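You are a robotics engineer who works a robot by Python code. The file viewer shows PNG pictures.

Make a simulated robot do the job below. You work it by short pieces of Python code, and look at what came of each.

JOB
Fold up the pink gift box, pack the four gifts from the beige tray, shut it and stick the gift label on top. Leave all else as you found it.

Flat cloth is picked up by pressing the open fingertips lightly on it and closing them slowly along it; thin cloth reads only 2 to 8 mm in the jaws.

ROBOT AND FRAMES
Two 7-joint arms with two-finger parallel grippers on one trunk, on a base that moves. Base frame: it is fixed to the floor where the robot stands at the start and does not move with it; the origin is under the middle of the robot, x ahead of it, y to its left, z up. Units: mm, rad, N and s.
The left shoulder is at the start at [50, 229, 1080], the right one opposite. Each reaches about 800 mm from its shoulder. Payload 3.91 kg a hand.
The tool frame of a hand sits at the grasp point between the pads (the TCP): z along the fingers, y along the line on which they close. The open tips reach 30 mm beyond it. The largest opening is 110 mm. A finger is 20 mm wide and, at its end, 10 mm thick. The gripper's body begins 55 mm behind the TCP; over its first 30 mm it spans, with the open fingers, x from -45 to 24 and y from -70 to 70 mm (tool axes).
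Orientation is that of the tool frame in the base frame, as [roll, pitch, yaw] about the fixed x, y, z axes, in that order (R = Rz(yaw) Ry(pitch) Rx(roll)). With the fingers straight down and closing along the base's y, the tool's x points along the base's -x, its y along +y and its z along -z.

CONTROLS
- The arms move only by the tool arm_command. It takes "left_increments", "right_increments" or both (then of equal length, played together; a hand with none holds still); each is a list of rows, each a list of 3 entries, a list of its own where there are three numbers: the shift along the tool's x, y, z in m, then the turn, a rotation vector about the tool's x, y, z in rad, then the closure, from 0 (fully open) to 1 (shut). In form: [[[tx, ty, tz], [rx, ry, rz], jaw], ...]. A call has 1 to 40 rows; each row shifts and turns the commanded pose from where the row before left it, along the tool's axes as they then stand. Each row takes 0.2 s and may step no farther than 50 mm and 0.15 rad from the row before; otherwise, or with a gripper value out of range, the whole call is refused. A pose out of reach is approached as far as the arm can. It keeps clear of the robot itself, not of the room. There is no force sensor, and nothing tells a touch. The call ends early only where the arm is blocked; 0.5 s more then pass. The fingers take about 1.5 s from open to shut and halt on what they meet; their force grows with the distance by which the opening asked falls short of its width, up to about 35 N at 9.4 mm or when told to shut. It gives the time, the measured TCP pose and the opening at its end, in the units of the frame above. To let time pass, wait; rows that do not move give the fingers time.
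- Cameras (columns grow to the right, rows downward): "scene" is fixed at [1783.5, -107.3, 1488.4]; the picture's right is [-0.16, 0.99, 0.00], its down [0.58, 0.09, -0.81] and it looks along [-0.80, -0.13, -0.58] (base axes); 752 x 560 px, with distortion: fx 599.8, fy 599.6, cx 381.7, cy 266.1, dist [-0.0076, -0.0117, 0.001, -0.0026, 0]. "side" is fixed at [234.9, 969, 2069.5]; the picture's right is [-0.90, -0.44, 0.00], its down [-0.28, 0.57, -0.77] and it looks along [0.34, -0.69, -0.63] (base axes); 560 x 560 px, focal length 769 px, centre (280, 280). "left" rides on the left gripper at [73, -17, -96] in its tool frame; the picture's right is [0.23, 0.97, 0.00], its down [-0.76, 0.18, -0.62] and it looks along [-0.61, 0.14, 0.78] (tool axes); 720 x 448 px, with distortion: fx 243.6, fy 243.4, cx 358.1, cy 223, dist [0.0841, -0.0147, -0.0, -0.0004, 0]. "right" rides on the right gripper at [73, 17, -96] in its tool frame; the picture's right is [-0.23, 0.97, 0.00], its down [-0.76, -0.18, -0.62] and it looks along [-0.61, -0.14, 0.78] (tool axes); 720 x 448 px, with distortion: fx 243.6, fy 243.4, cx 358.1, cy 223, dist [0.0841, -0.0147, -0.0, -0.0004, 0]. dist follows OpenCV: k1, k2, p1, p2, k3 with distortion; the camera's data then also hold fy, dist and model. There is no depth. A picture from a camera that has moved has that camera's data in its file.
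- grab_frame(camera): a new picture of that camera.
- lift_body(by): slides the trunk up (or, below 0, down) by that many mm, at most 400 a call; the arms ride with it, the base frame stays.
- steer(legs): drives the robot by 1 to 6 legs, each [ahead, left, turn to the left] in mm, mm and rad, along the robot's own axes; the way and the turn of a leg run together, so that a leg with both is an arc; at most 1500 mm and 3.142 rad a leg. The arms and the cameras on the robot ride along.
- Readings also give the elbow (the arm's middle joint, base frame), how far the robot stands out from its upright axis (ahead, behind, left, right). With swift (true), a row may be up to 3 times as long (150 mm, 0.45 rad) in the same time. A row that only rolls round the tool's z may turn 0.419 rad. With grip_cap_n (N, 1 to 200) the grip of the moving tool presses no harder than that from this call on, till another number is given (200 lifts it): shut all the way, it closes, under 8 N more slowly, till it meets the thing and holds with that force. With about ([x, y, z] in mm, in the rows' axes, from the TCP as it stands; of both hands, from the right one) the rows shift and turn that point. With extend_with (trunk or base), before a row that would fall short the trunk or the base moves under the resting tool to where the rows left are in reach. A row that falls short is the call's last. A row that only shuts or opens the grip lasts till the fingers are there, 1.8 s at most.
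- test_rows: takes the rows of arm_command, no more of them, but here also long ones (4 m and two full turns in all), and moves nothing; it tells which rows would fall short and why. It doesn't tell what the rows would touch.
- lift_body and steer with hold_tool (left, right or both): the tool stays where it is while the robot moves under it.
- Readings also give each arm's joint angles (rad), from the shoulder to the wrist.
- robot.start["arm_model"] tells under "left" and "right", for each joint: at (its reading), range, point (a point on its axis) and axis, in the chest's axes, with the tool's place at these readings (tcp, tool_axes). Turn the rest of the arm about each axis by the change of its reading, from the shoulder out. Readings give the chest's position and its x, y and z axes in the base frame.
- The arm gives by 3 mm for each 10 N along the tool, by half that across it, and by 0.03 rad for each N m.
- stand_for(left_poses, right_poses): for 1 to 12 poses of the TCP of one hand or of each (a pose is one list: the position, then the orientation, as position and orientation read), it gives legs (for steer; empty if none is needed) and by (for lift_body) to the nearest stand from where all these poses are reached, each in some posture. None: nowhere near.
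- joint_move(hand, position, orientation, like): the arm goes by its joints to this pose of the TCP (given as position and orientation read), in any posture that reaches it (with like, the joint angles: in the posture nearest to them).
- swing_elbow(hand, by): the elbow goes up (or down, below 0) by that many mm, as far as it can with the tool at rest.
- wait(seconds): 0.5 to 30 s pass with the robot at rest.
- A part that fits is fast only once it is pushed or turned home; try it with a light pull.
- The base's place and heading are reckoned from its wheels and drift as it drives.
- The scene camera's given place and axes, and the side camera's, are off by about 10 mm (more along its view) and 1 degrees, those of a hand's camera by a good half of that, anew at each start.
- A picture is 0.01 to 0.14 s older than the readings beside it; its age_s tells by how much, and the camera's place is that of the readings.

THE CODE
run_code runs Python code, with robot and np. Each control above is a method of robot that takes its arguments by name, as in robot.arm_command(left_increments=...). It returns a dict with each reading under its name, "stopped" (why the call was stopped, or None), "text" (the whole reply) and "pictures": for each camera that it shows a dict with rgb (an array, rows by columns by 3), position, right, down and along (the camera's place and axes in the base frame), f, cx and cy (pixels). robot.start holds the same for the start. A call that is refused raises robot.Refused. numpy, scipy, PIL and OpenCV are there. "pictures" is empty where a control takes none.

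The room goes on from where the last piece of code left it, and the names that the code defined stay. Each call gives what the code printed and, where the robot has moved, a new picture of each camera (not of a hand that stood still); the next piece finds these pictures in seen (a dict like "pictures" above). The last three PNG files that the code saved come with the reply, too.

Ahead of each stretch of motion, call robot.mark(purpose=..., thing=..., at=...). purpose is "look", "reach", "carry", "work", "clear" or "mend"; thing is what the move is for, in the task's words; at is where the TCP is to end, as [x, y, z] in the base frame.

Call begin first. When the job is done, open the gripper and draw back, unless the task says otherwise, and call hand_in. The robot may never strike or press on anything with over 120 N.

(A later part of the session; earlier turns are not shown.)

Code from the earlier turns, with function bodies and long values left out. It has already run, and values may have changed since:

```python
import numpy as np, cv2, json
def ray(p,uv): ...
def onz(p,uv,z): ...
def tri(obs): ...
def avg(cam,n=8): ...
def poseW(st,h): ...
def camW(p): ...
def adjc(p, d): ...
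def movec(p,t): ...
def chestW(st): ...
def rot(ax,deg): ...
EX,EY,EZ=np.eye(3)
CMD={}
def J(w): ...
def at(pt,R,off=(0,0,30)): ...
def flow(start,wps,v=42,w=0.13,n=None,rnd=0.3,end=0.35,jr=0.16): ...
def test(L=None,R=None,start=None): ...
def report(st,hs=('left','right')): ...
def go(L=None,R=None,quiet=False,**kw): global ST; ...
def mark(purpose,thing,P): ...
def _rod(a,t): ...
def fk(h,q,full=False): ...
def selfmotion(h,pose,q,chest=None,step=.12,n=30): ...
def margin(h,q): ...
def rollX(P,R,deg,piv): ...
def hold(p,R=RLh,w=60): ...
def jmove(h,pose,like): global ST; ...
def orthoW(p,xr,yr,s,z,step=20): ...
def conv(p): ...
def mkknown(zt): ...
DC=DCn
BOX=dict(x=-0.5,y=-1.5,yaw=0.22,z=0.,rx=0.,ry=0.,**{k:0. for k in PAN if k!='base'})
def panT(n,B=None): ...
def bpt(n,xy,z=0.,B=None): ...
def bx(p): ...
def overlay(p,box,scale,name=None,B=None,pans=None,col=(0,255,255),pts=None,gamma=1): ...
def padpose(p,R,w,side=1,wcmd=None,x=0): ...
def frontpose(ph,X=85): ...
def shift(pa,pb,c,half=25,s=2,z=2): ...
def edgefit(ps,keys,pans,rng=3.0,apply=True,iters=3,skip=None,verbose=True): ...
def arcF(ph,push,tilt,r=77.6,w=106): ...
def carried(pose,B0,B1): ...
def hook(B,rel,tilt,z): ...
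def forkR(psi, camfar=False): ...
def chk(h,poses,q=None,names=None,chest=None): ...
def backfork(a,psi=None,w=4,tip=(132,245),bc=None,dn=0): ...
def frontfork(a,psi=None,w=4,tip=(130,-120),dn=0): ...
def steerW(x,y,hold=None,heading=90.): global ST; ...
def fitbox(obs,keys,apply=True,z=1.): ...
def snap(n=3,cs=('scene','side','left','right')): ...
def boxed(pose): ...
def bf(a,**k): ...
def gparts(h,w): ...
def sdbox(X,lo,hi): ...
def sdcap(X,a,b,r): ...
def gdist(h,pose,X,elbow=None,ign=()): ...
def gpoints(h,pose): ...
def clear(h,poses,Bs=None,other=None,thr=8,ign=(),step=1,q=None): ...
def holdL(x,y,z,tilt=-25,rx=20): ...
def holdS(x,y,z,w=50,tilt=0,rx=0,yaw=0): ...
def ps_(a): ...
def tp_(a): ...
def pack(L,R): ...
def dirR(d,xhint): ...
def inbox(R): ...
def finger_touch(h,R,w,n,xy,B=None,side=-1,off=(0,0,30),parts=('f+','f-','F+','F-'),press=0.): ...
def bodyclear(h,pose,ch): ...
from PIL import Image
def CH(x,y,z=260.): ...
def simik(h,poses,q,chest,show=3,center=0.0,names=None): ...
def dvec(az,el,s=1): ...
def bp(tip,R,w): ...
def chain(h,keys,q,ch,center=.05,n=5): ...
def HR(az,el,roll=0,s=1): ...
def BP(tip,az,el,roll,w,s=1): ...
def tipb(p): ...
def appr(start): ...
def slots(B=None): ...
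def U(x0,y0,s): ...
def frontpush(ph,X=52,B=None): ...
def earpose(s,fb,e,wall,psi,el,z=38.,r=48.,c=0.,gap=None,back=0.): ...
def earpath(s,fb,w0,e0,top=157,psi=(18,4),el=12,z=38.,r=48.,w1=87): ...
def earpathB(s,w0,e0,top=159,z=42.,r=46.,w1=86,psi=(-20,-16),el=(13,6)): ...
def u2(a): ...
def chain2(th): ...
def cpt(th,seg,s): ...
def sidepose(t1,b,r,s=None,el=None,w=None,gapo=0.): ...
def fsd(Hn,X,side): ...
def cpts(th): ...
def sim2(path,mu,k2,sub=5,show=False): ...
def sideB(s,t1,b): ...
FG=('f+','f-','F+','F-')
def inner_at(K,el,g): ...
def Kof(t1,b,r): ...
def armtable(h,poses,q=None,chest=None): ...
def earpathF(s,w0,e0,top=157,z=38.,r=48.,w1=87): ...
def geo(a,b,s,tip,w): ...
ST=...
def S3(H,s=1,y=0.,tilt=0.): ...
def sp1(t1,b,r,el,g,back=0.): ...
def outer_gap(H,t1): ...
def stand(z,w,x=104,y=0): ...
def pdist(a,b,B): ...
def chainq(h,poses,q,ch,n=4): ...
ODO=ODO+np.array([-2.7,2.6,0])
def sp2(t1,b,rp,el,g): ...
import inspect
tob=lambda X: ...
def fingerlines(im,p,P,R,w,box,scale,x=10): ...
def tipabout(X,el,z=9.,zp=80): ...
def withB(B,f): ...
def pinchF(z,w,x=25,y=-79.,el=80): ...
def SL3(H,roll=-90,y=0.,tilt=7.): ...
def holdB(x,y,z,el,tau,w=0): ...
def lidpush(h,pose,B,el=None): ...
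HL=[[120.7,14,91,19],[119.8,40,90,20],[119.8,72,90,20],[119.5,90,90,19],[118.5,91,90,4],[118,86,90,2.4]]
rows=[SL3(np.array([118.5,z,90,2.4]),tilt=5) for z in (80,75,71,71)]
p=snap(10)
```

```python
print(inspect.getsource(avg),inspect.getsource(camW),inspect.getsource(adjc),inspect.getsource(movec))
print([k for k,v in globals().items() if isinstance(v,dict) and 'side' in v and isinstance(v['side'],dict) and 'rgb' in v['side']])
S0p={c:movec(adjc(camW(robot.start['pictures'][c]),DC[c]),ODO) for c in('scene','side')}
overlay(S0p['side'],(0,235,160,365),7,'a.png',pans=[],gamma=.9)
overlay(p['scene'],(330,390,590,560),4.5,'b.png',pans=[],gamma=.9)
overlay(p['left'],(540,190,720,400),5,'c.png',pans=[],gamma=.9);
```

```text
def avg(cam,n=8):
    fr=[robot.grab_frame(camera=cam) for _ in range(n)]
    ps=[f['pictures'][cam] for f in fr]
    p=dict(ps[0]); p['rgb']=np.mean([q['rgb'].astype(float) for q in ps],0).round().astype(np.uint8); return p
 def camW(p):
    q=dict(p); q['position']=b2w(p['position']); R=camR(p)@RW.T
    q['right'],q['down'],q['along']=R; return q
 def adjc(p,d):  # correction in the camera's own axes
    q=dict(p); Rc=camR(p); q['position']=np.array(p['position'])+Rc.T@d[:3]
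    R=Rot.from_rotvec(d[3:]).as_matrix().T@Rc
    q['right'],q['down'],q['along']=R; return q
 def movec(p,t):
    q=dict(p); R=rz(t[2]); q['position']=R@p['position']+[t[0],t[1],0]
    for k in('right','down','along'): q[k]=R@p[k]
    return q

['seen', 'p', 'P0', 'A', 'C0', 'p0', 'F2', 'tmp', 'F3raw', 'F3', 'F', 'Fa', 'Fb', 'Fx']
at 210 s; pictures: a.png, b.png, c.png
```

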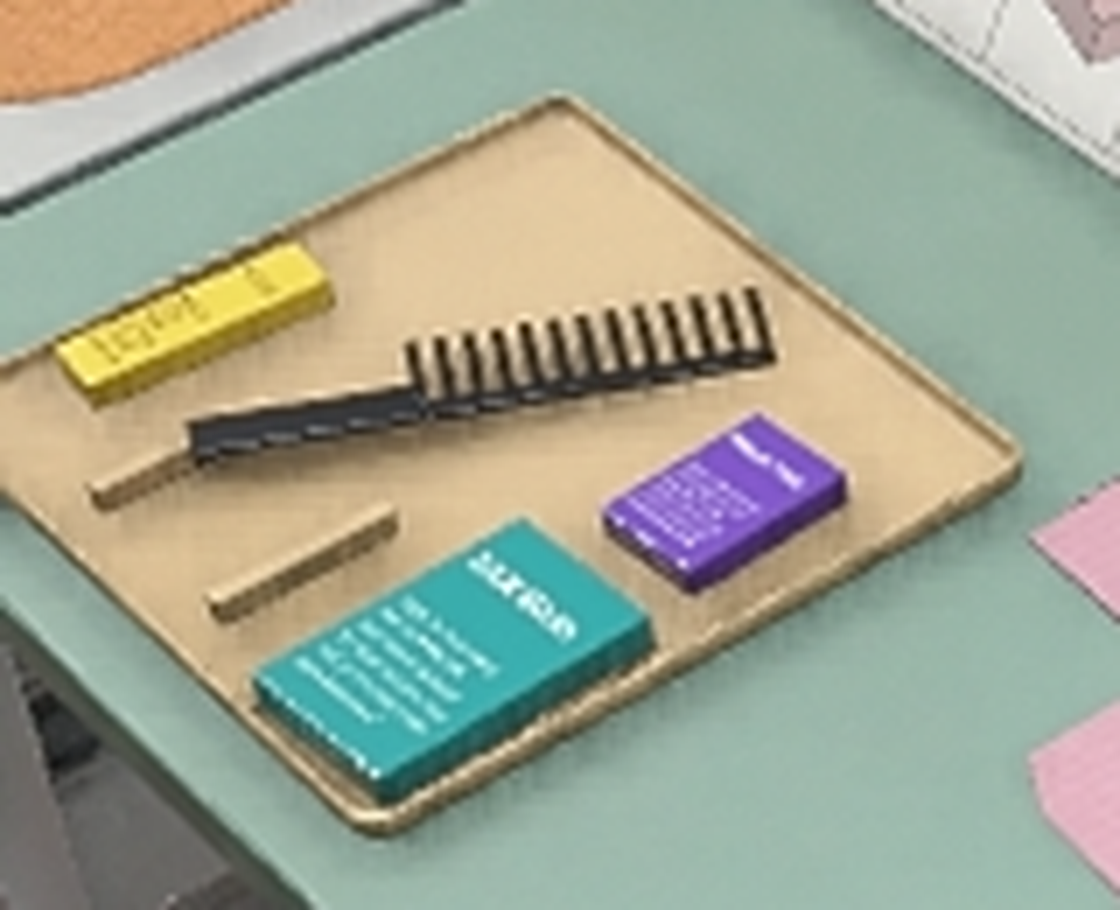

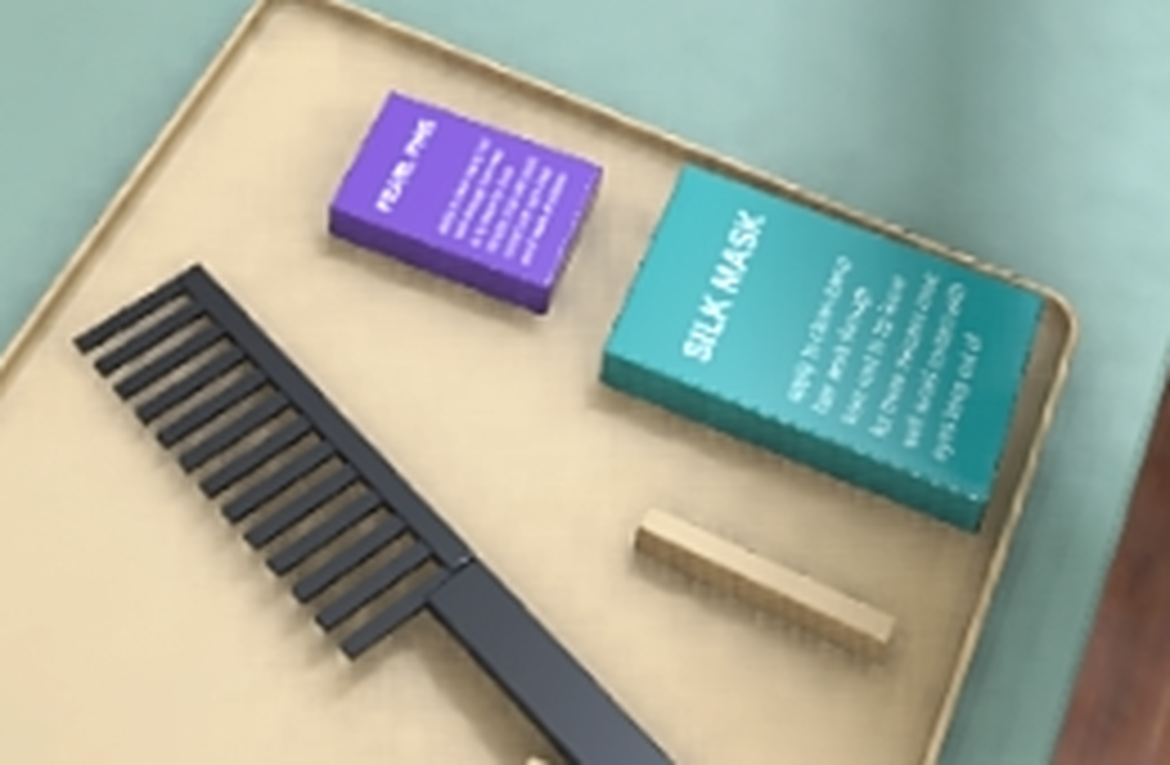

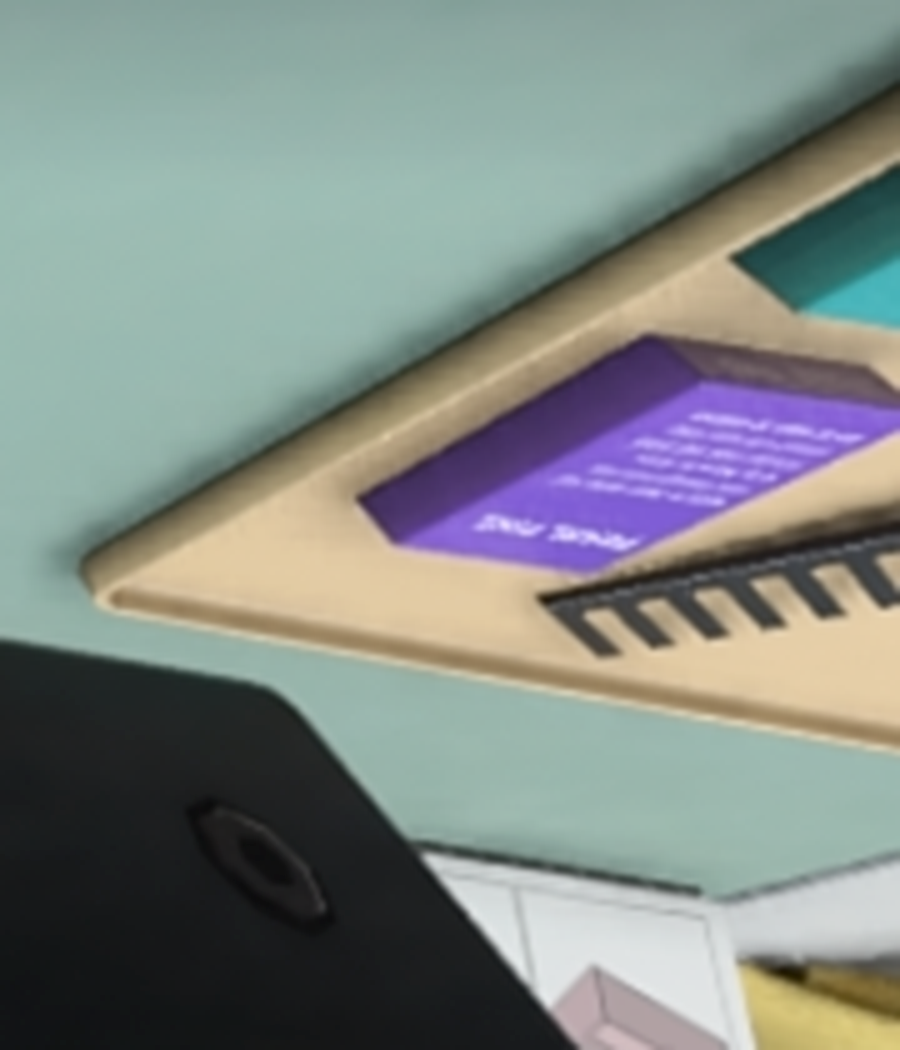

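```python
ud=U(0,235,7); us=U(330,390,4.5); ul=U(540,190,5); sd,sc,lc=S0p['side'],p['scene'],p['left']
T={'teal BR':[(sc,us(686,165)),(sd,ud(650,615)),(lc,ul(800,312))],'teal BL':[(sc,us(603,352)),(sd,ud(522,517))],'teal FL':[(sc,us(982,502)),(sd,ud(253,675))],'teal FR':[(sc,us(1046,298)),(sd,ud(382,778))],
'teal BL low':[(sc,us(600,385))],
'pur BR':[(sc,us(394,90)),(sd,ud(846,477)),(lc,ul(397,545))],'pur BL':[(sc,us(329,208)),(sd,ud(757,411)),(lc,ul(592,573))],'pur FL':[(sc,us(548,285)),(sd,ud(603,511))],'pur FR':[(sc,us(604,166)),(sd,ud(690,572)),(lc,ul(703,378))],
'comb tip spine':[(sc,us(197,262)),(sd,ud(775,357)),(lc,ul(541,600))],'comb tip tooth':[(sc,us(73,343)),(sd,ud(757,286)),(lc,ul(600,658))],'comb last tooth':[(sc,us(345,655)),(sd,ud(408,341))],'comb neck spine':[(sc,us(470,556)),(sd,ud(428,402))],
'rib a':[(sc,us(642,516)),(sd,ud(390,507))],'rib b':[(sc,us(890,630)),(sd,ud(215,604))],
'tray FR':[(sc,us(1072,302)),(sd,ud(380,825))],'tray BR':[(sd,ud(1020,455)),(lc,ul(103,603))]}
GP={}
for k,o in T.items():
    if len(o)>1: GP[k],r=tri(o); print(k,GP[k].round(1),r)
for k,uv,z in[('yel BL',(297,241),26),('yel BR',(333,280),26),('yel FR',(93,388),26),('yel FL',(55,347),26),('yel FR low',(97,408),4),('yel BR low',(335,301),4),('handle end L',(188,420),21),('handle end R',(197,460),21),('handle neck L',(410,380),14),('rib2 front',(97,492),15),('tray BL',(560,95),14)]:
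    print(k,onz(sd,ud(*uv),z).round(1))
print(onz(sc,us(600,385),4),onz(sc,us(330,237),4),onz(sc,us(976,530),4))
```

```text
teal BR [-323.4 -201.3   18.2] [0.4, 0.2, 0.7]
teal BL [-397.  -204.8   17.7] [0.3, 0.3]
teal FL [-390.  -312.7   17.1] [0.4, 0.4]
teal FR [-316.5 -308.9   18.1] [0.8, 0.8]
pur BR [-339.6 -110.8   16.5] [0.5, 0.3, 0.4]
pur BL [-390.  -113.8   16.5] [0.4, 0.2, 0.6]
pur FL [-382.5 -181.7   15.9] [0.4, 0.4]
pur FR [-334.4 -178.9   16.1] [0.2, 0.8, 1.0]
comb tip spine [-420.3  -86.2    6.6] [1.2, 1.2, 1.5]
comb tip tooth [-461.   -67.7    6.1] [0.2, 0.1, 0.1]
comb last tooth [-511.5 -181.3   14. ] [0.0, 0.0]
comb neck spine [-472.4 -197.2   17.8] [1.0, 1.0]
rib a [-437.  -233.3   13.8] [0.3, 0.3]
rib b [-435.1 -302.2   12.6] [0.4, 0.4]
tray FR [-306.8 -316.5    9.2] [0.0, 0.0]
tray BR [-312.8  -57.    11.3] [0.3, 0.3]
yel BL [-575.1 -186.6   26. ]
yel BR [-546.2 -188.9   26. ]
yel FR [-550.4 -281.9   26. ]
yel FL [-580.1 -280.4   26. ]
yel FR low [-566.3 -276.7    4. ]
yel BR low [-561.7 -183.5    4. ]
handle end L [-517.9 -264.1   21. ]
handle end R [-496.5 -272.7   21. ]
handle neck L [-492.  -192.4   14. ]
rib2 front [-512.1 -303.9   15. ]
tray BL [-600.8  -61.4   14. ]
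[-397.7 -205.3    4. ] [-390.  -114.5    4. ] [-389.5 -313.     4. ]
at 210 s; pictures: none, as the robot has not moved
```

```python
o1,v1=ray(sd,ud(93,388)); lo=onz(sd,ud(97,408),3.5); 
for z in (14,16,18,20): print(z,onz(sd,ud(93,388),z).round(1),onz(sd,ud(333,280),z).round(1),onz(sd,ud(297,241),z).round(1),onz(sd,ud(55,347),z).round(1))
print(lo,onz(sd,ud(335,301),3.5))
BOX.update(x=141.0,oL=90,sL=90,iL=90,eFL=90,eBL=90,lid=7)
def dn(x,y,z,az,w,lean=0.,leanaz=-90.):
    a=np.radians(az); R=dirR((0,0,-1),(np.cos(a),np.sin(a),0)); la=np.radians(leanaz)
    R=rot((-np.sin(la),np.cos(la),0),lean)@R
    return [at((x,y,z),R),R,J(w)]
def dnB(x,y,z,az,w,lean=0.,leanaz=-90.): return boxed(dn(x,y,z,az,w,lean,leanaz))
picks={'teal':dn(-357,-257,5,-86.4,86),'purple':dn(-361.6,-146.3,5,5,84),'yellow':dn(-578,-232,5,-3,108),'comb':dn(-487,-205,10,65,40)}
places={'teal':dnB(-54,-5,4,-90,80),'purple':dnB(50,-35,4,-90,76),'yellow':dnB(48,22,4,-90,100),'comb':dnB(-25,0,18,0,30)}
def upp(p,dz): return [p[0]+[0,0,dz],p[1],p[2]]
seq=[CMD['left']]
for k in picks: seq+=[upp(picks[k],110),picks[k],upp(places[k],110),places[k]]
chainq('left',seq,ST['left_joint angles'],chestW(ST),n=8)
for k in places: clear('left',[places[k],upp(places[k],50),upp(places[k],110)],thr=8,q=[1.5,.3,-1.5,1.6,-1.7,1.6,-1.7 if k!='comb' else -.2])
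```

```text
14 [-565.1 -276.6   14. ] [-560.8 -182.7   14. ] [-590.  -180.4   14. ] [-595.1 -275.2   14. ]
16 [-562.6 -277.5   16. ] [-558.4 -183.7   16. ] [-587.5 -181.5   16. ] [-592.6 -276.    16. ]
18 [-560.2 -278.4   18. ] [-555.9 -184.8   18. ] [-585.  -182.5   18. ] [-590.1 -276.9   18. ]
20 [-557.7 -279.2   20. ] [-553.5 -185.8   20. ] [-582.5 -183.5   20. ] [-587.6 -277.8   20. ]
[-566.9 -276.5    3.5] [-562.3 -183.2    3.5]
   [1.64, 1.24, -1.42, 1.73, -1.51, 1.78, -2.59] e 0 m 0.23 [-478. -525.  271.] body 315
   [1.44, 1.26, -1.53, 1.75, -1.62, 1.5, -2.59] e 0 m 0.41 [-480. -530.  247.] body 305
   [1.66, 0.08, -1.45, 1.4, -1.5, 1.71, -1.81] e 0 m 0.3 [-196. -333.  291.] body 187
   [1.49, 0.09, -1.58, 1.42, -1.65, 1.54, -1.81] e 0 m 0.47 [-200. -333.  235.] body 196
   [1.67, 0.9, -1.49, 1.18, -1.58, 1.75, -1.21] e 0 m 0.26 [-422. -436.  283.] body 447
   [1.48, 0.92, -1.53, 1.2, -1.61, 1.52, -1.2] e 0 m 0.49 [-426. -440.  242.] body 434
   [1.68, -0.24, -1.46, 1.13, -1.51, 1.69, -1.76] e 0 m 0.16 [ -97. -348.  296.] body 186
   [1.5, -0.23, -1.61, 1.15, -1.63, 1.53, -1.75] e 0 m 0.17 [-100. -346.  239.] body 196
   [1.71, 1.18, -1.51, 0.88, -1.65, 1.76, -1.93] e 0 m 0.25 [-470. -507.  281.] body 515
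   [1.47, 1.2, -1.55, 0.91, -1.56, 1.49, -1.91] e 0 m 0.51 [-473. -513.  248.] body 502
   [1.7, -0.33, -1.48, 0.81, -1.52, 1.69, -2.0] e 0 m 0.08 [ -74. -357.  299.] body 239
   [1.5, -0.31, -1.6, 0.85, -1.61, 1.52, -1.98] e 0 m 0.09 [ -77. -354.  241.] body 248
   [1.72, 1.15, -1.53, 1.15, -1.59, 1.76, -0.44] e 0 m 0.24 [-466. -500.  283.] body 481
   [1.51, 1.17, -1.59, 1.18, -1.57, 1.5, -0.43] e 0 m 0.51 [-469. -504.  252.] body 465
   [1.72, -0.02, -1.48, 1.27, -1.45, 1.7, -0.27] e 0 m 0.31 [-165. -337.  309.] body 236
   [1.54, -0.01, -1.61, 1.31, -1.58, 1.53, -0.25] e 0 m 0.39 [-169. -333.  252.] body 247
left clearance: 0: base/f+:3 sL/F+:4 iL/F+:4 table:5; 1: sL/F+:4 iL/F+:4 | q [1.62, 0.07, -1.4, 1.4, -1.54, 1.75, -1.81] [-195. -333.  281.]
left clearance: 0: base/f+:3 table:5 | q [1.64, -0.25, -1.4, 1.13, -1.58, 1.74, -1.76] [ -96. -348.  284.]
left clearance: 0: base/f+:3 lid/wrist:-1 tuck/wrist:-1 oR/F-:7 sR/F-:0 iR/F-:0 eBR/F-:5 table:5; 1: lid/motor:8 tuck/wrist:-5 oR/F-:7 sR/F-:0 iR/F-:0 eBR/F-:6; 2: lid/motor:6 tuck/wrist:2 | q [1.66, -0.33, -1.41, 0.81, -1.6, 1.72, -2.0] [ -73. -357.  290.]
left clearance: ok | q [1.65, -0.03, -1.39, 1.27, -1.54, 1.77, -0.27] [-163. -335.  290.]
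at 210 s; pictures: none, as the robot has not moved
```

```python
def dl(x,y,z,az,w,lean=7.): return dn(x,y,z,az,w,lean,az)
def dlB(x,y,z,az,w,lean=7.): return boxed(dl(x,y,z,az,w,lean))
pre=dl(-357,-257,62,-86.4,86)
LA=flow(CMD['left'],[SL3(np.array([128,108,90,12.]),tilt=6),dl(-300,-253,100,-87,80),pre],v=46)
Rw=bp((205,5,225),rot(EX,0)@HR(0,80,-180,1),26)
RA=[holdB(12,-5,-1,74,11),holdB(12,-5,4,74,5)]; RA+=flow(RA[-1],[holdB(18,-8,60,75,0),holdB(60,-8,125,76,0,6),Rw],v=44)
clear('right',RA,other=LA,thr=6,ign={'base':FG}); clear('left',LA,other=RA,thr=6); test(L=LA,R=RA)
mark('reach','teal gift (silk mask)',pre[0]); go(L=LA,R=RA)
p=snap(6)
overlay(p['left'],(130,0,600,300),2.4,'a.png',pans=[],pts=np.array([GP[k] for k in GP]),gamma=.9)
overlay(p['side'],(110,280,320,520),4.5,'b.png',gamma=.8)
overlay(p['scene'],(480,80,700,340),4,'c.png',gamma=.8);
```

```text
right clearance: 0: lid/wrist:-13 tuck/wrist:-8 dR/wrist:2 table:-5; 1: table:1 | q [1.65, 0.97, -1.09, 1.55, 1.77, -2.01, -0.89] [ 513. -453.  285.]
left clearance: ok | q [1.53, 1.34, -1.46, 1.87, -1.63, 1.54, -2.55] [-488. -552.  259.]
TEST 11 rows: every row is in reach
NOTE [] {"left joints allow a turn about the tool's z of": [0.349, -5.411], "right joints allow a turn about the tool's z of": [4.014, -2.094]}
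left tcp [-357.1 -261.4   93.3] err [-0.3 -0.8  1.5] fk-err [ 0.2 -0.1  0.2] rot [-0.3  0.2 -0.1] w 86.2 q [1.53, 1.34, -1.46, 1.87, -1.62, 1.55, -2.56] elb [-487. -552.  262.]
right tcp [ 351.2 -232.4  254.5] err [-0.  -0.1 -0.7] fk-err [-0.1  0.5 -2.3] rot [0.1 0.1 0.1] w 26.5 q [1.81, 1.01, -1.32, 1.57, 1.86, -1.92, -0.91] elb [ 520. -466.  310.]
t 213.3 chest [  39.4 -689.8  259.1] stopped None
at 213 s; pictures: scene, right, left, side, a.png, b.png, c.png
```

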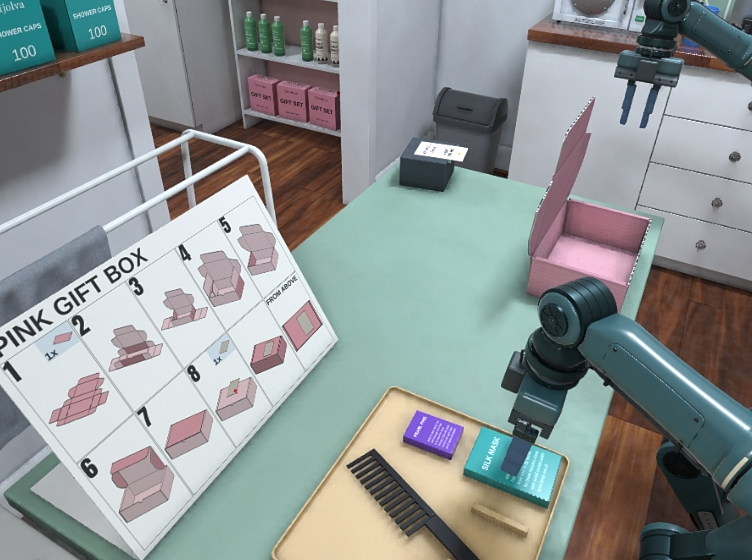

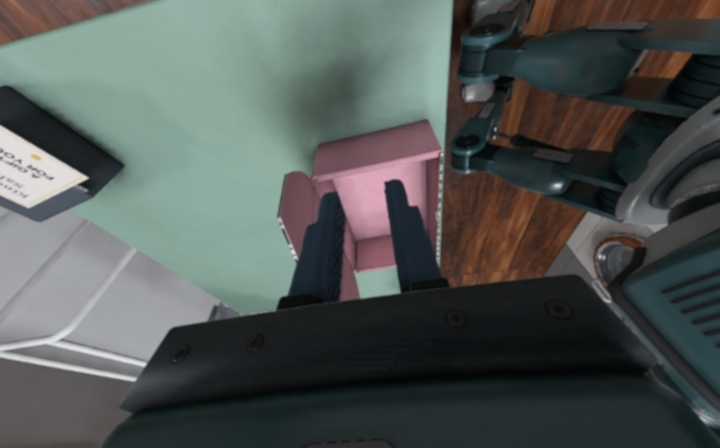

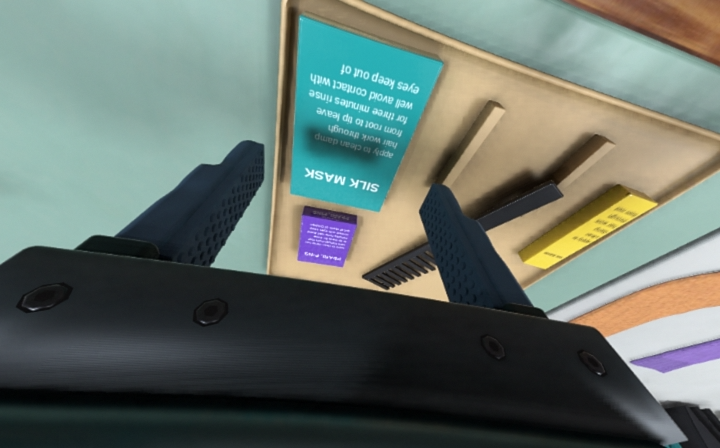

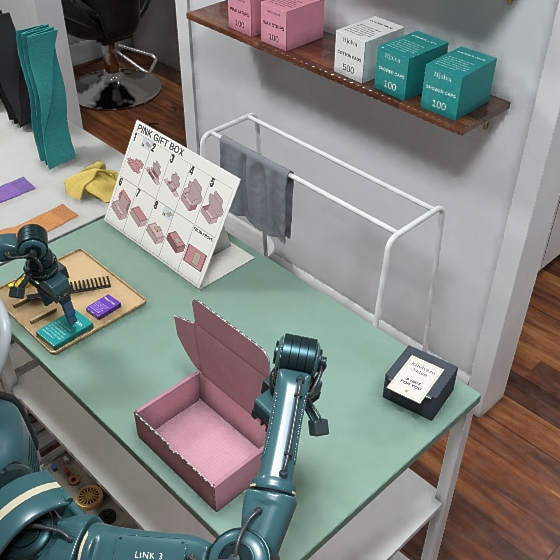

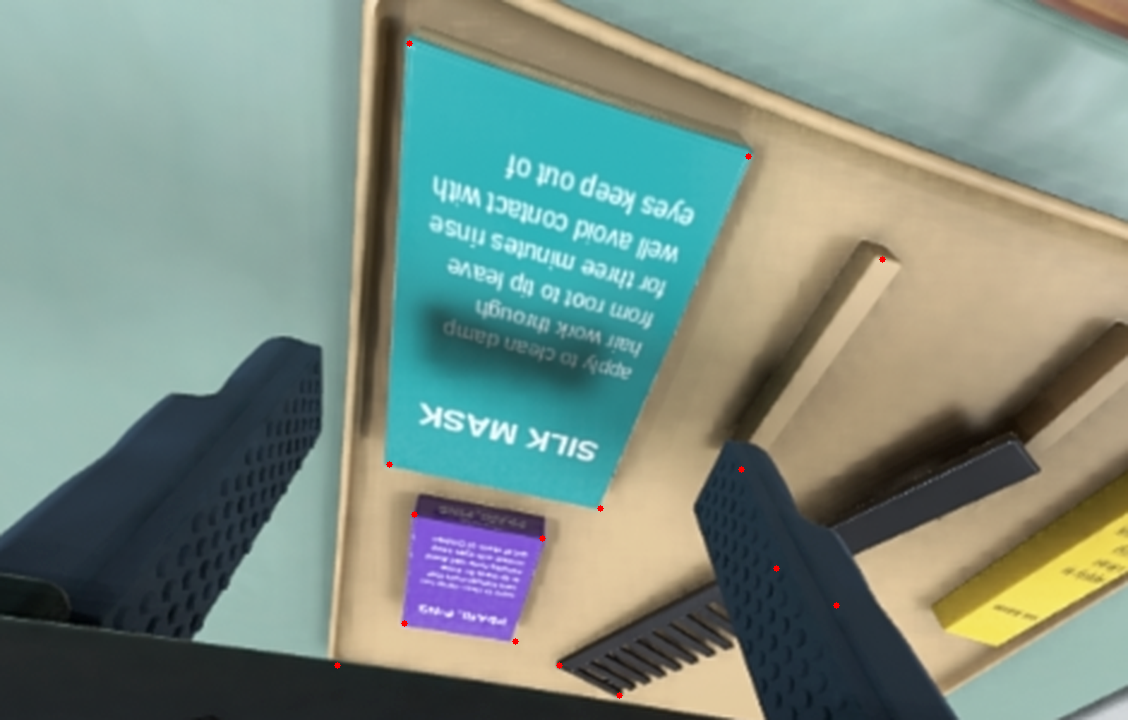

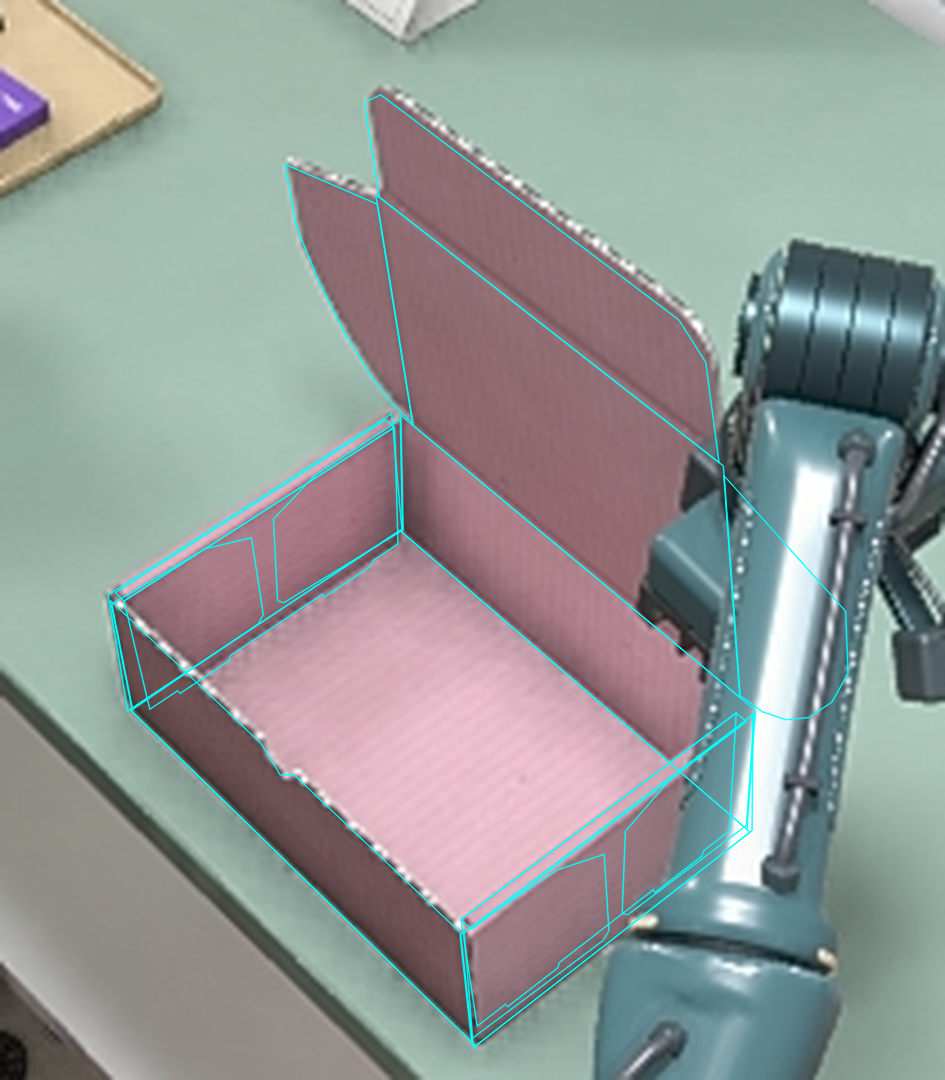

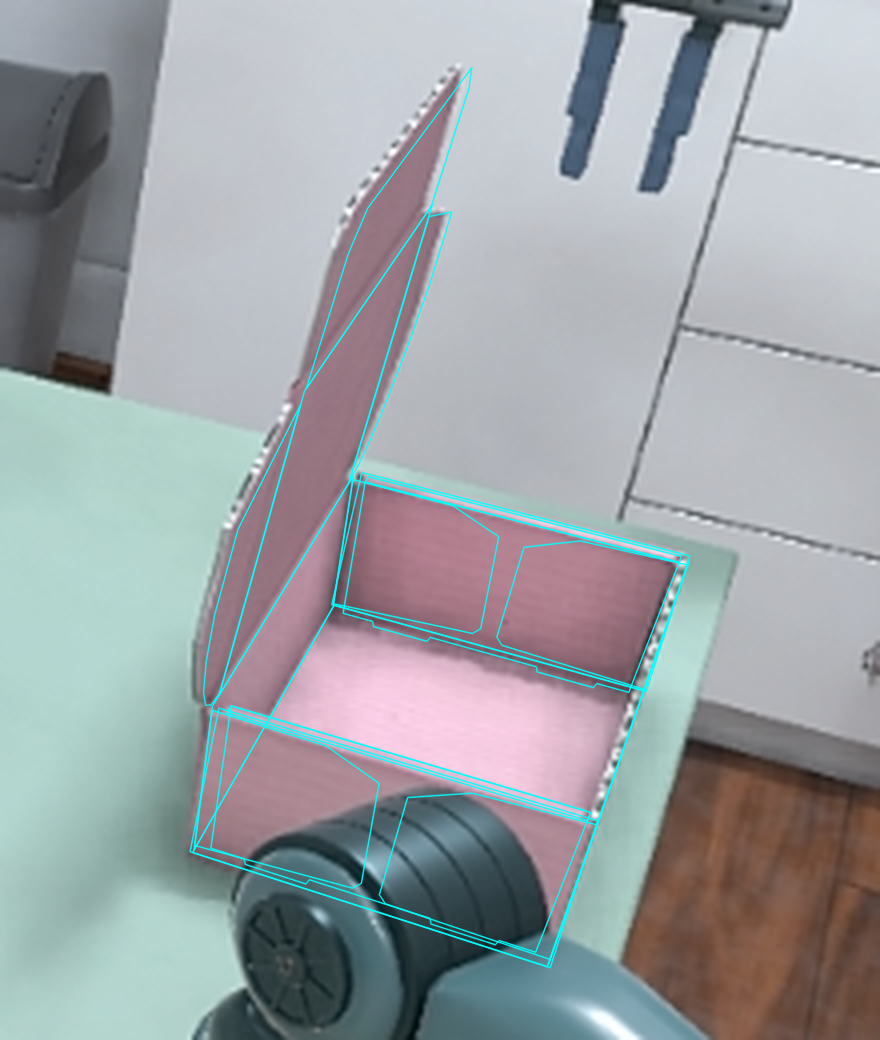

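```python
lc=p['left']; ul=U(130,0,2.4)
for k,uv,z in[('rim out',(352,300),11),('rim in',(362,300),11),('rim out2',(364,60),11),('rim in2',(374,60),11),('teal r',(395,300),18),('teal r2',(408,60),18),('teal l',(683,310),18)]:
    print(k,onz(lc,ul(*uv),z).round(1))
overlay(lc,(460,110,700,290),5,'a.png',pans=[],gamma=.9)
overlay(lc,(265,0,325,200),6,'b.png',pans=[],gamma=.9);
PL1=lc
```

```text
rim out [-306.8 -249.9   11. ]
rim in [-309.4 -250.8   11. ]
rim out2 [-306.7 -302.1   11. ]
rim in2 [-308.7 -302.7   11. ]
teal r [-319.  -257.3   18. ]
teal r2 [-316.5 -306.3   18. ]
teal l [-392.  -278.3   18. ]
at 213 s; pictures: a.png, b.png
```

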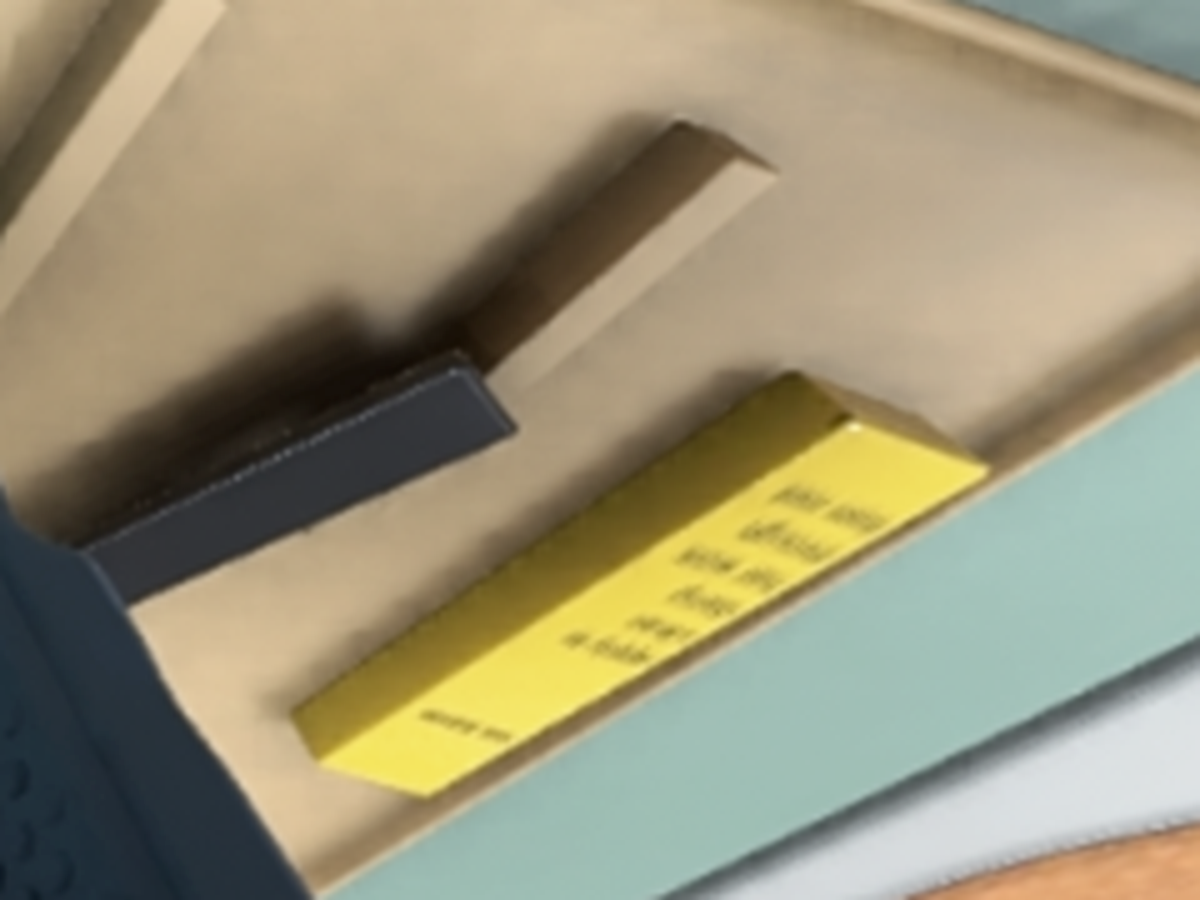

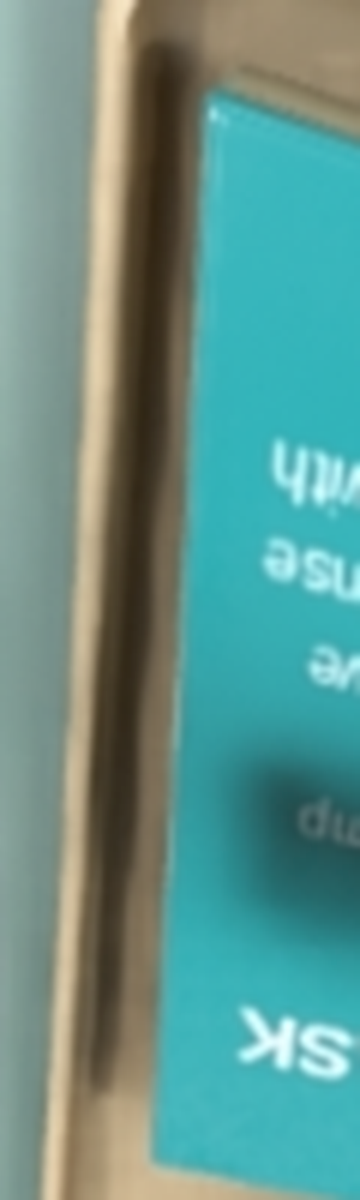

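```python
ul=U(460,110,5); ud=U(0,235,7)
for k,a,b in[('yel FR',(850,420),(93,388)),('yel FL',(990,467),(55,347)),('yel BR',(318,760),(333,280)),('yel BL',(428,798),(297,241)),('yel FR low',(795,370),(97,408)),('yel BR low',(290,714),(335,301)),('handle R',(466,366),(197,458)),('handle L',(518,431),(188,420)),('rib2',(757,165),(97,492))]:
    GP[k],r=tri([(lc,ul(*a)),(sd,ud(*b))]); print(k,GP[k].round(1),r)
az=-86.6
rows=flow(CMD['left'],[dl(-357,-255,30,az,82),dl(-357,-255,14,az,82)],v=24)+[dl(-361.5,-255.3,13.5,az,82),dl(-362.8,-255.4,8,az,82)]
g=dl(-362.8,-255.4,8,az,68)
go(L=rows+[rows[-1],g,g])
p=snap(3,('left',)); overlay(p['left'],(130,0,600,300),2.4,'a.png',pans=[],gamma=.9);
```

```text
yel FR [-552.2 -281.1   24.7] [0.2, 0.2]
yel FL [-592.8 -276.2   15.6] [0.4, 0.4]
yel BR [-561.4 -182.8   14.2] [0.6, 0.6]
yel BL [-586.5 -182.1   17.2] [0.3, 0.3]
yel FR low [-560.5 -279.     8.2] [0.6, 0.6]
yel BR low [-561.1 -183.5    3.8] [0.6, 0.6]
handle R [-547.3 -253.7  -21.4] [0.3, 0.3]
handle L [-555.3 -250.   -10.4] [0.0, 0.0]
rib2 [-513.3 -303.9   15.3] [1.1, 1.1]
NOTE [] {"left joints allow a turn about the tool's z of": [0.349, -5.585]}
left tcp [-363.3 -259.    37.6] err [-0.7  0.  -0.2] fk-err [-0.3  0.3 -1.1] rot [-0.3 -0.1  0.2] w 72.8 q [1.42, 1.35, -1.51, 1.85, -1.69, 1.4, -2.57] elb [-488. -553.  249.]
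t 215.9 chest [  39.4 -689.8  259.1] stopped None
at 216 s; pictures: scene, left, side, a.png
```

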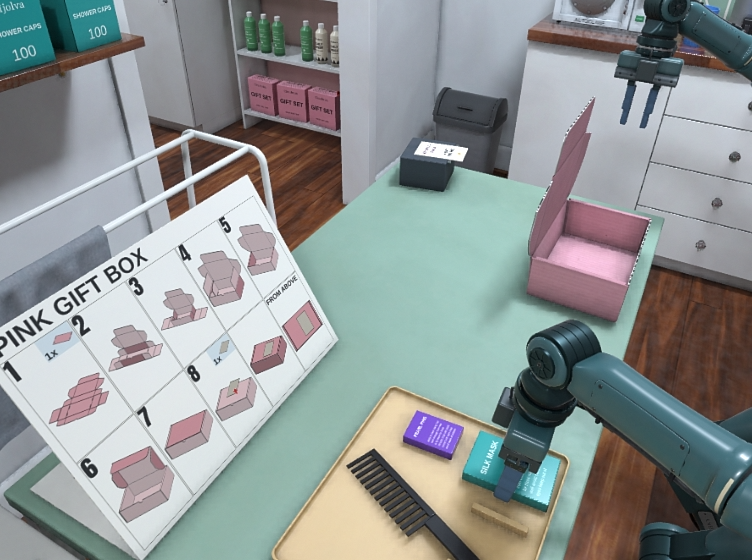

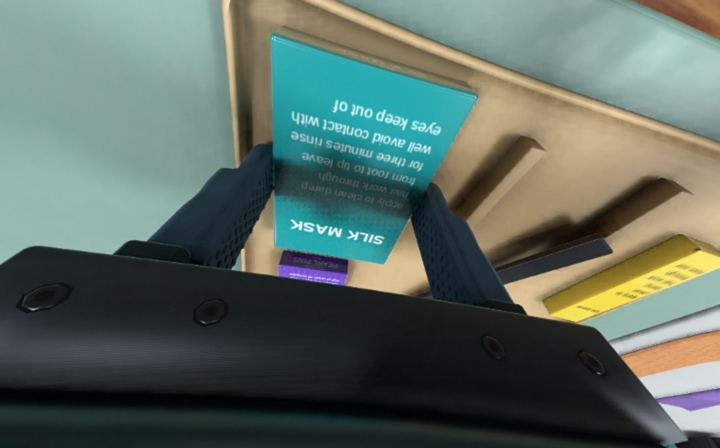

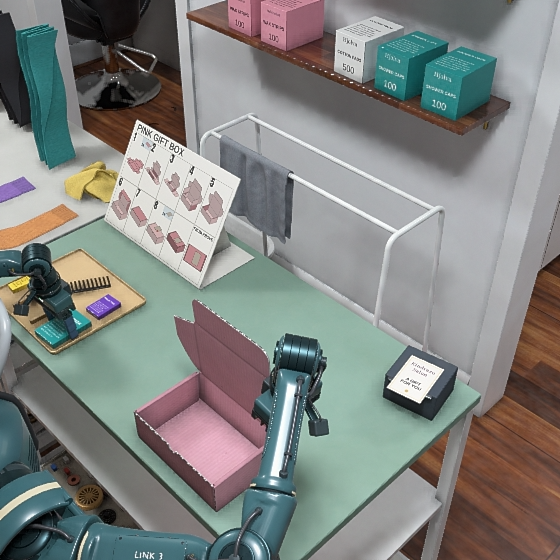

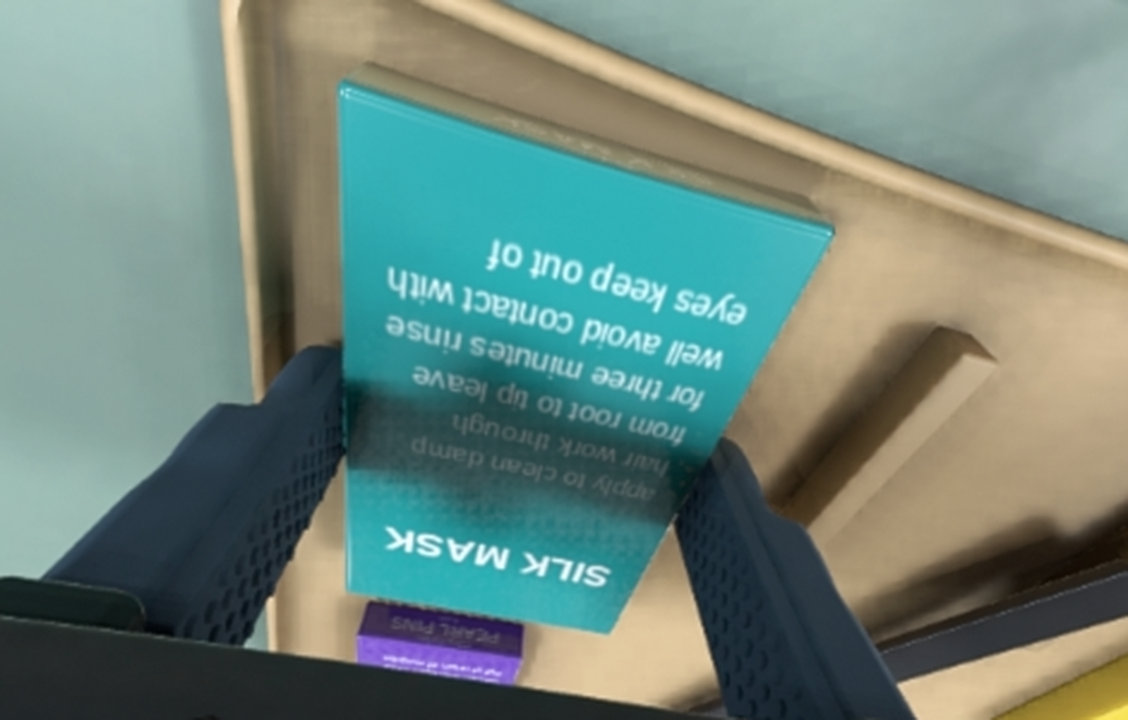

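```python
BOX.update(lid=5.5)
pl=dlB(-56,-6,6.6,-90,68)
rows=flow(CMD['left'],[dl(-358,-255,62,az,68),dl(-200,-250,112,-88,68),upp(pl,104),upp(pl,14)],v=46)+[upp(pl,5),pl]
clear('left',rows,other=[CMD['right']],thr=5)
mark('carry','teal gift (silk mask)',pl[0]); go(L=rows)
p=snap(3); overlay(p['left'],(130,0,600,300),2.4,'a.png',pans=['base'],gamma=.9);
```

```text
left clearance: 16: base/f+:5 | q [1.5, 0.13, -1.59, 1.56, -1.76, 1.52, -1.7] [-209. -331.  236.]
NOTE [] {"left joints allow a turn about the tool's z of": [1.222, -4.887]}
left tcp [  85.9 -245.9   37.3] err [0.9 1.4 0.2] fk-err [ 0.   1.1 -0.5] rot [-0.   0.1  0. ] w 72.8 q [1.49, 0.12, -1.6, 1.55, -1.77, 1.52, -1.7] elb [-210. -331.  237.]
t 219.7 chest [  39.3 -690.5  263.6] stopped None
at 220 s; pictures: scene, left, side, a.png
```

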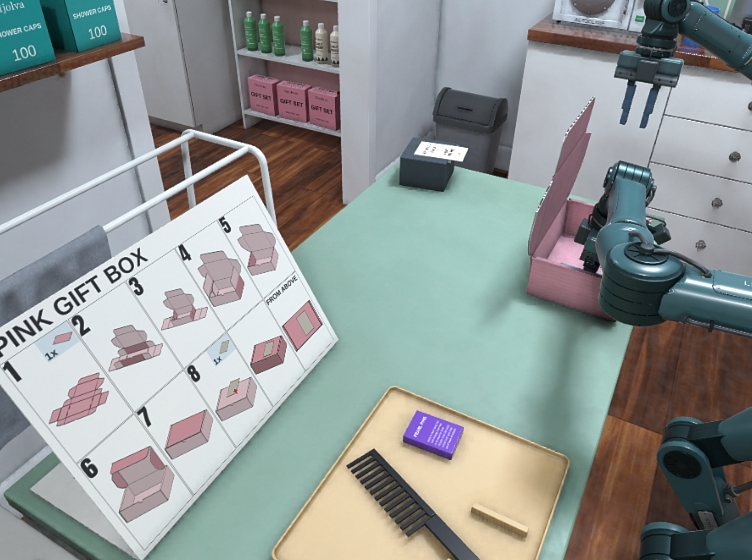

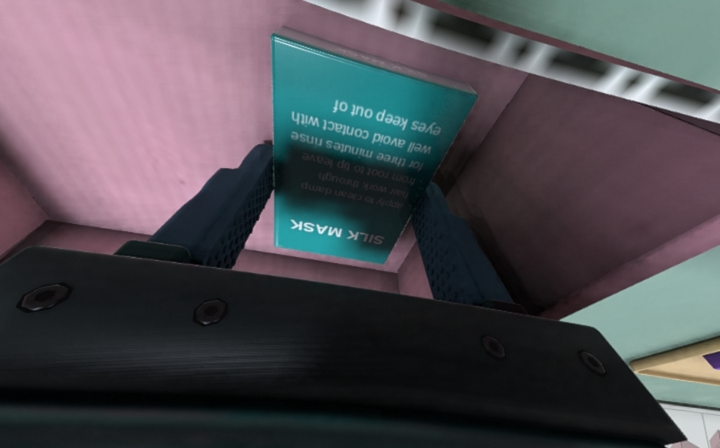

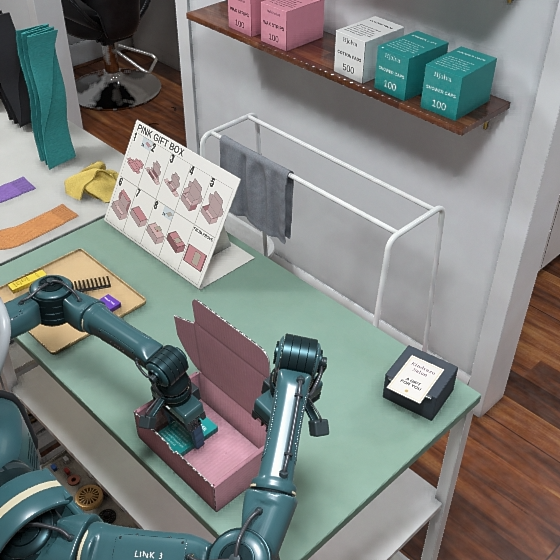

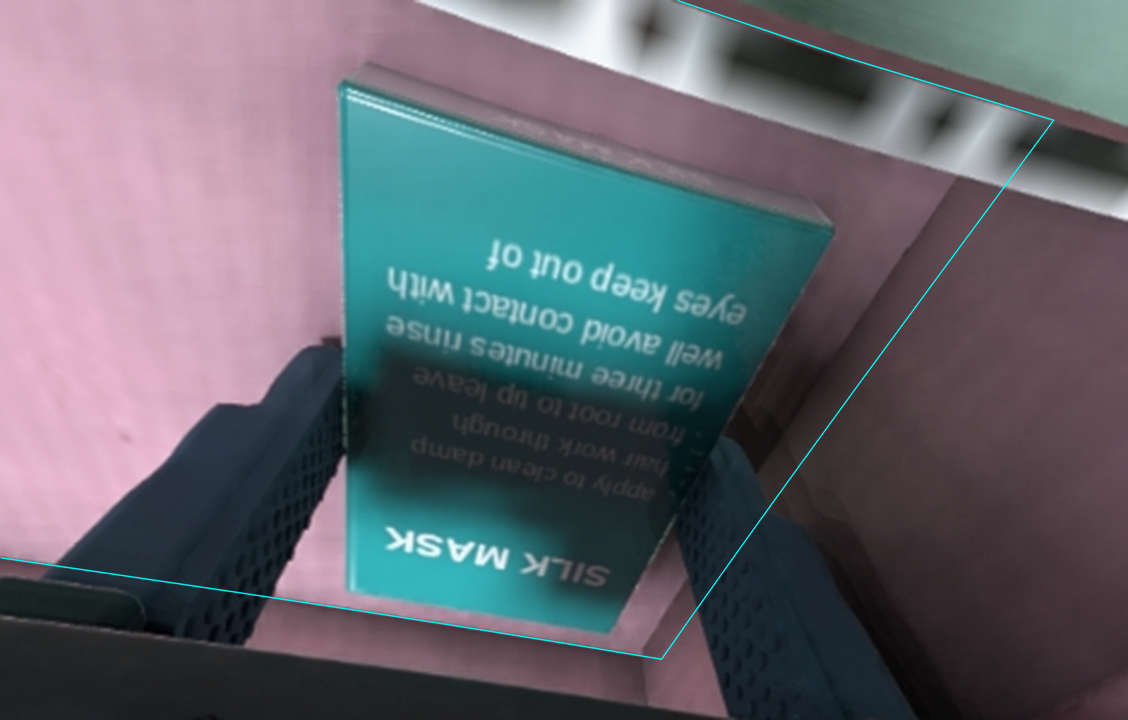

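```python
o=dlB(-56,-6,6.6,-90,78)
mark('clear','teal gift (silk mask)',upp(o,100)[0]); 
g=dl(-361.6,-146.3,6,5,84)
rows=[o]+flow(o,[upp(o,100),dl(-200,-195,112,-35,84),upp(g,62),upp(g,12)],v=46)+[upp(g,4),g]
clear('left',rows,other=[CMD['right']],thr=3)
go(L=rows[:4],quiet=True) if False else None
mark('reach','purple gift (pearl pins)',g[0]); go(L=rows)
p=snap(3); overlay(p['left'],(130,0,600,300),2.4,'a.png',pans=[],gamma=.9,pts=np.array([GP[k] for k in GP if k[:3]=='pur']))
overlay(p['side'],(110,330,300,520),4.5,'b.png',gamma=.8,pans=[]);
```

```text
left clearance: ok | q [1.47, 0.89, -1.54, 1.24, -1.73, 1.56, -1.13] [-419. -432.  244.]
NOTE [] {"left joints allow a turn about the tool's z of": [1.745, -4.189]}
left tcp [-357.2 -147.    35.4] err [ 0.8 -1.  -0.4] fk-err [ 1.  -1.2 -0.2] rot [-0.   0.2  0.1] w 83.5 q [1.46, 0.9, -1.53, 1.25, -1.73, 1.56, -1.13] elb [-417. -432.  244.]
t 224.4 chest [  41.1 -690.1  264.8] stopped None
at 224 s; pictures: scene, left, side, a.png, b.png
```

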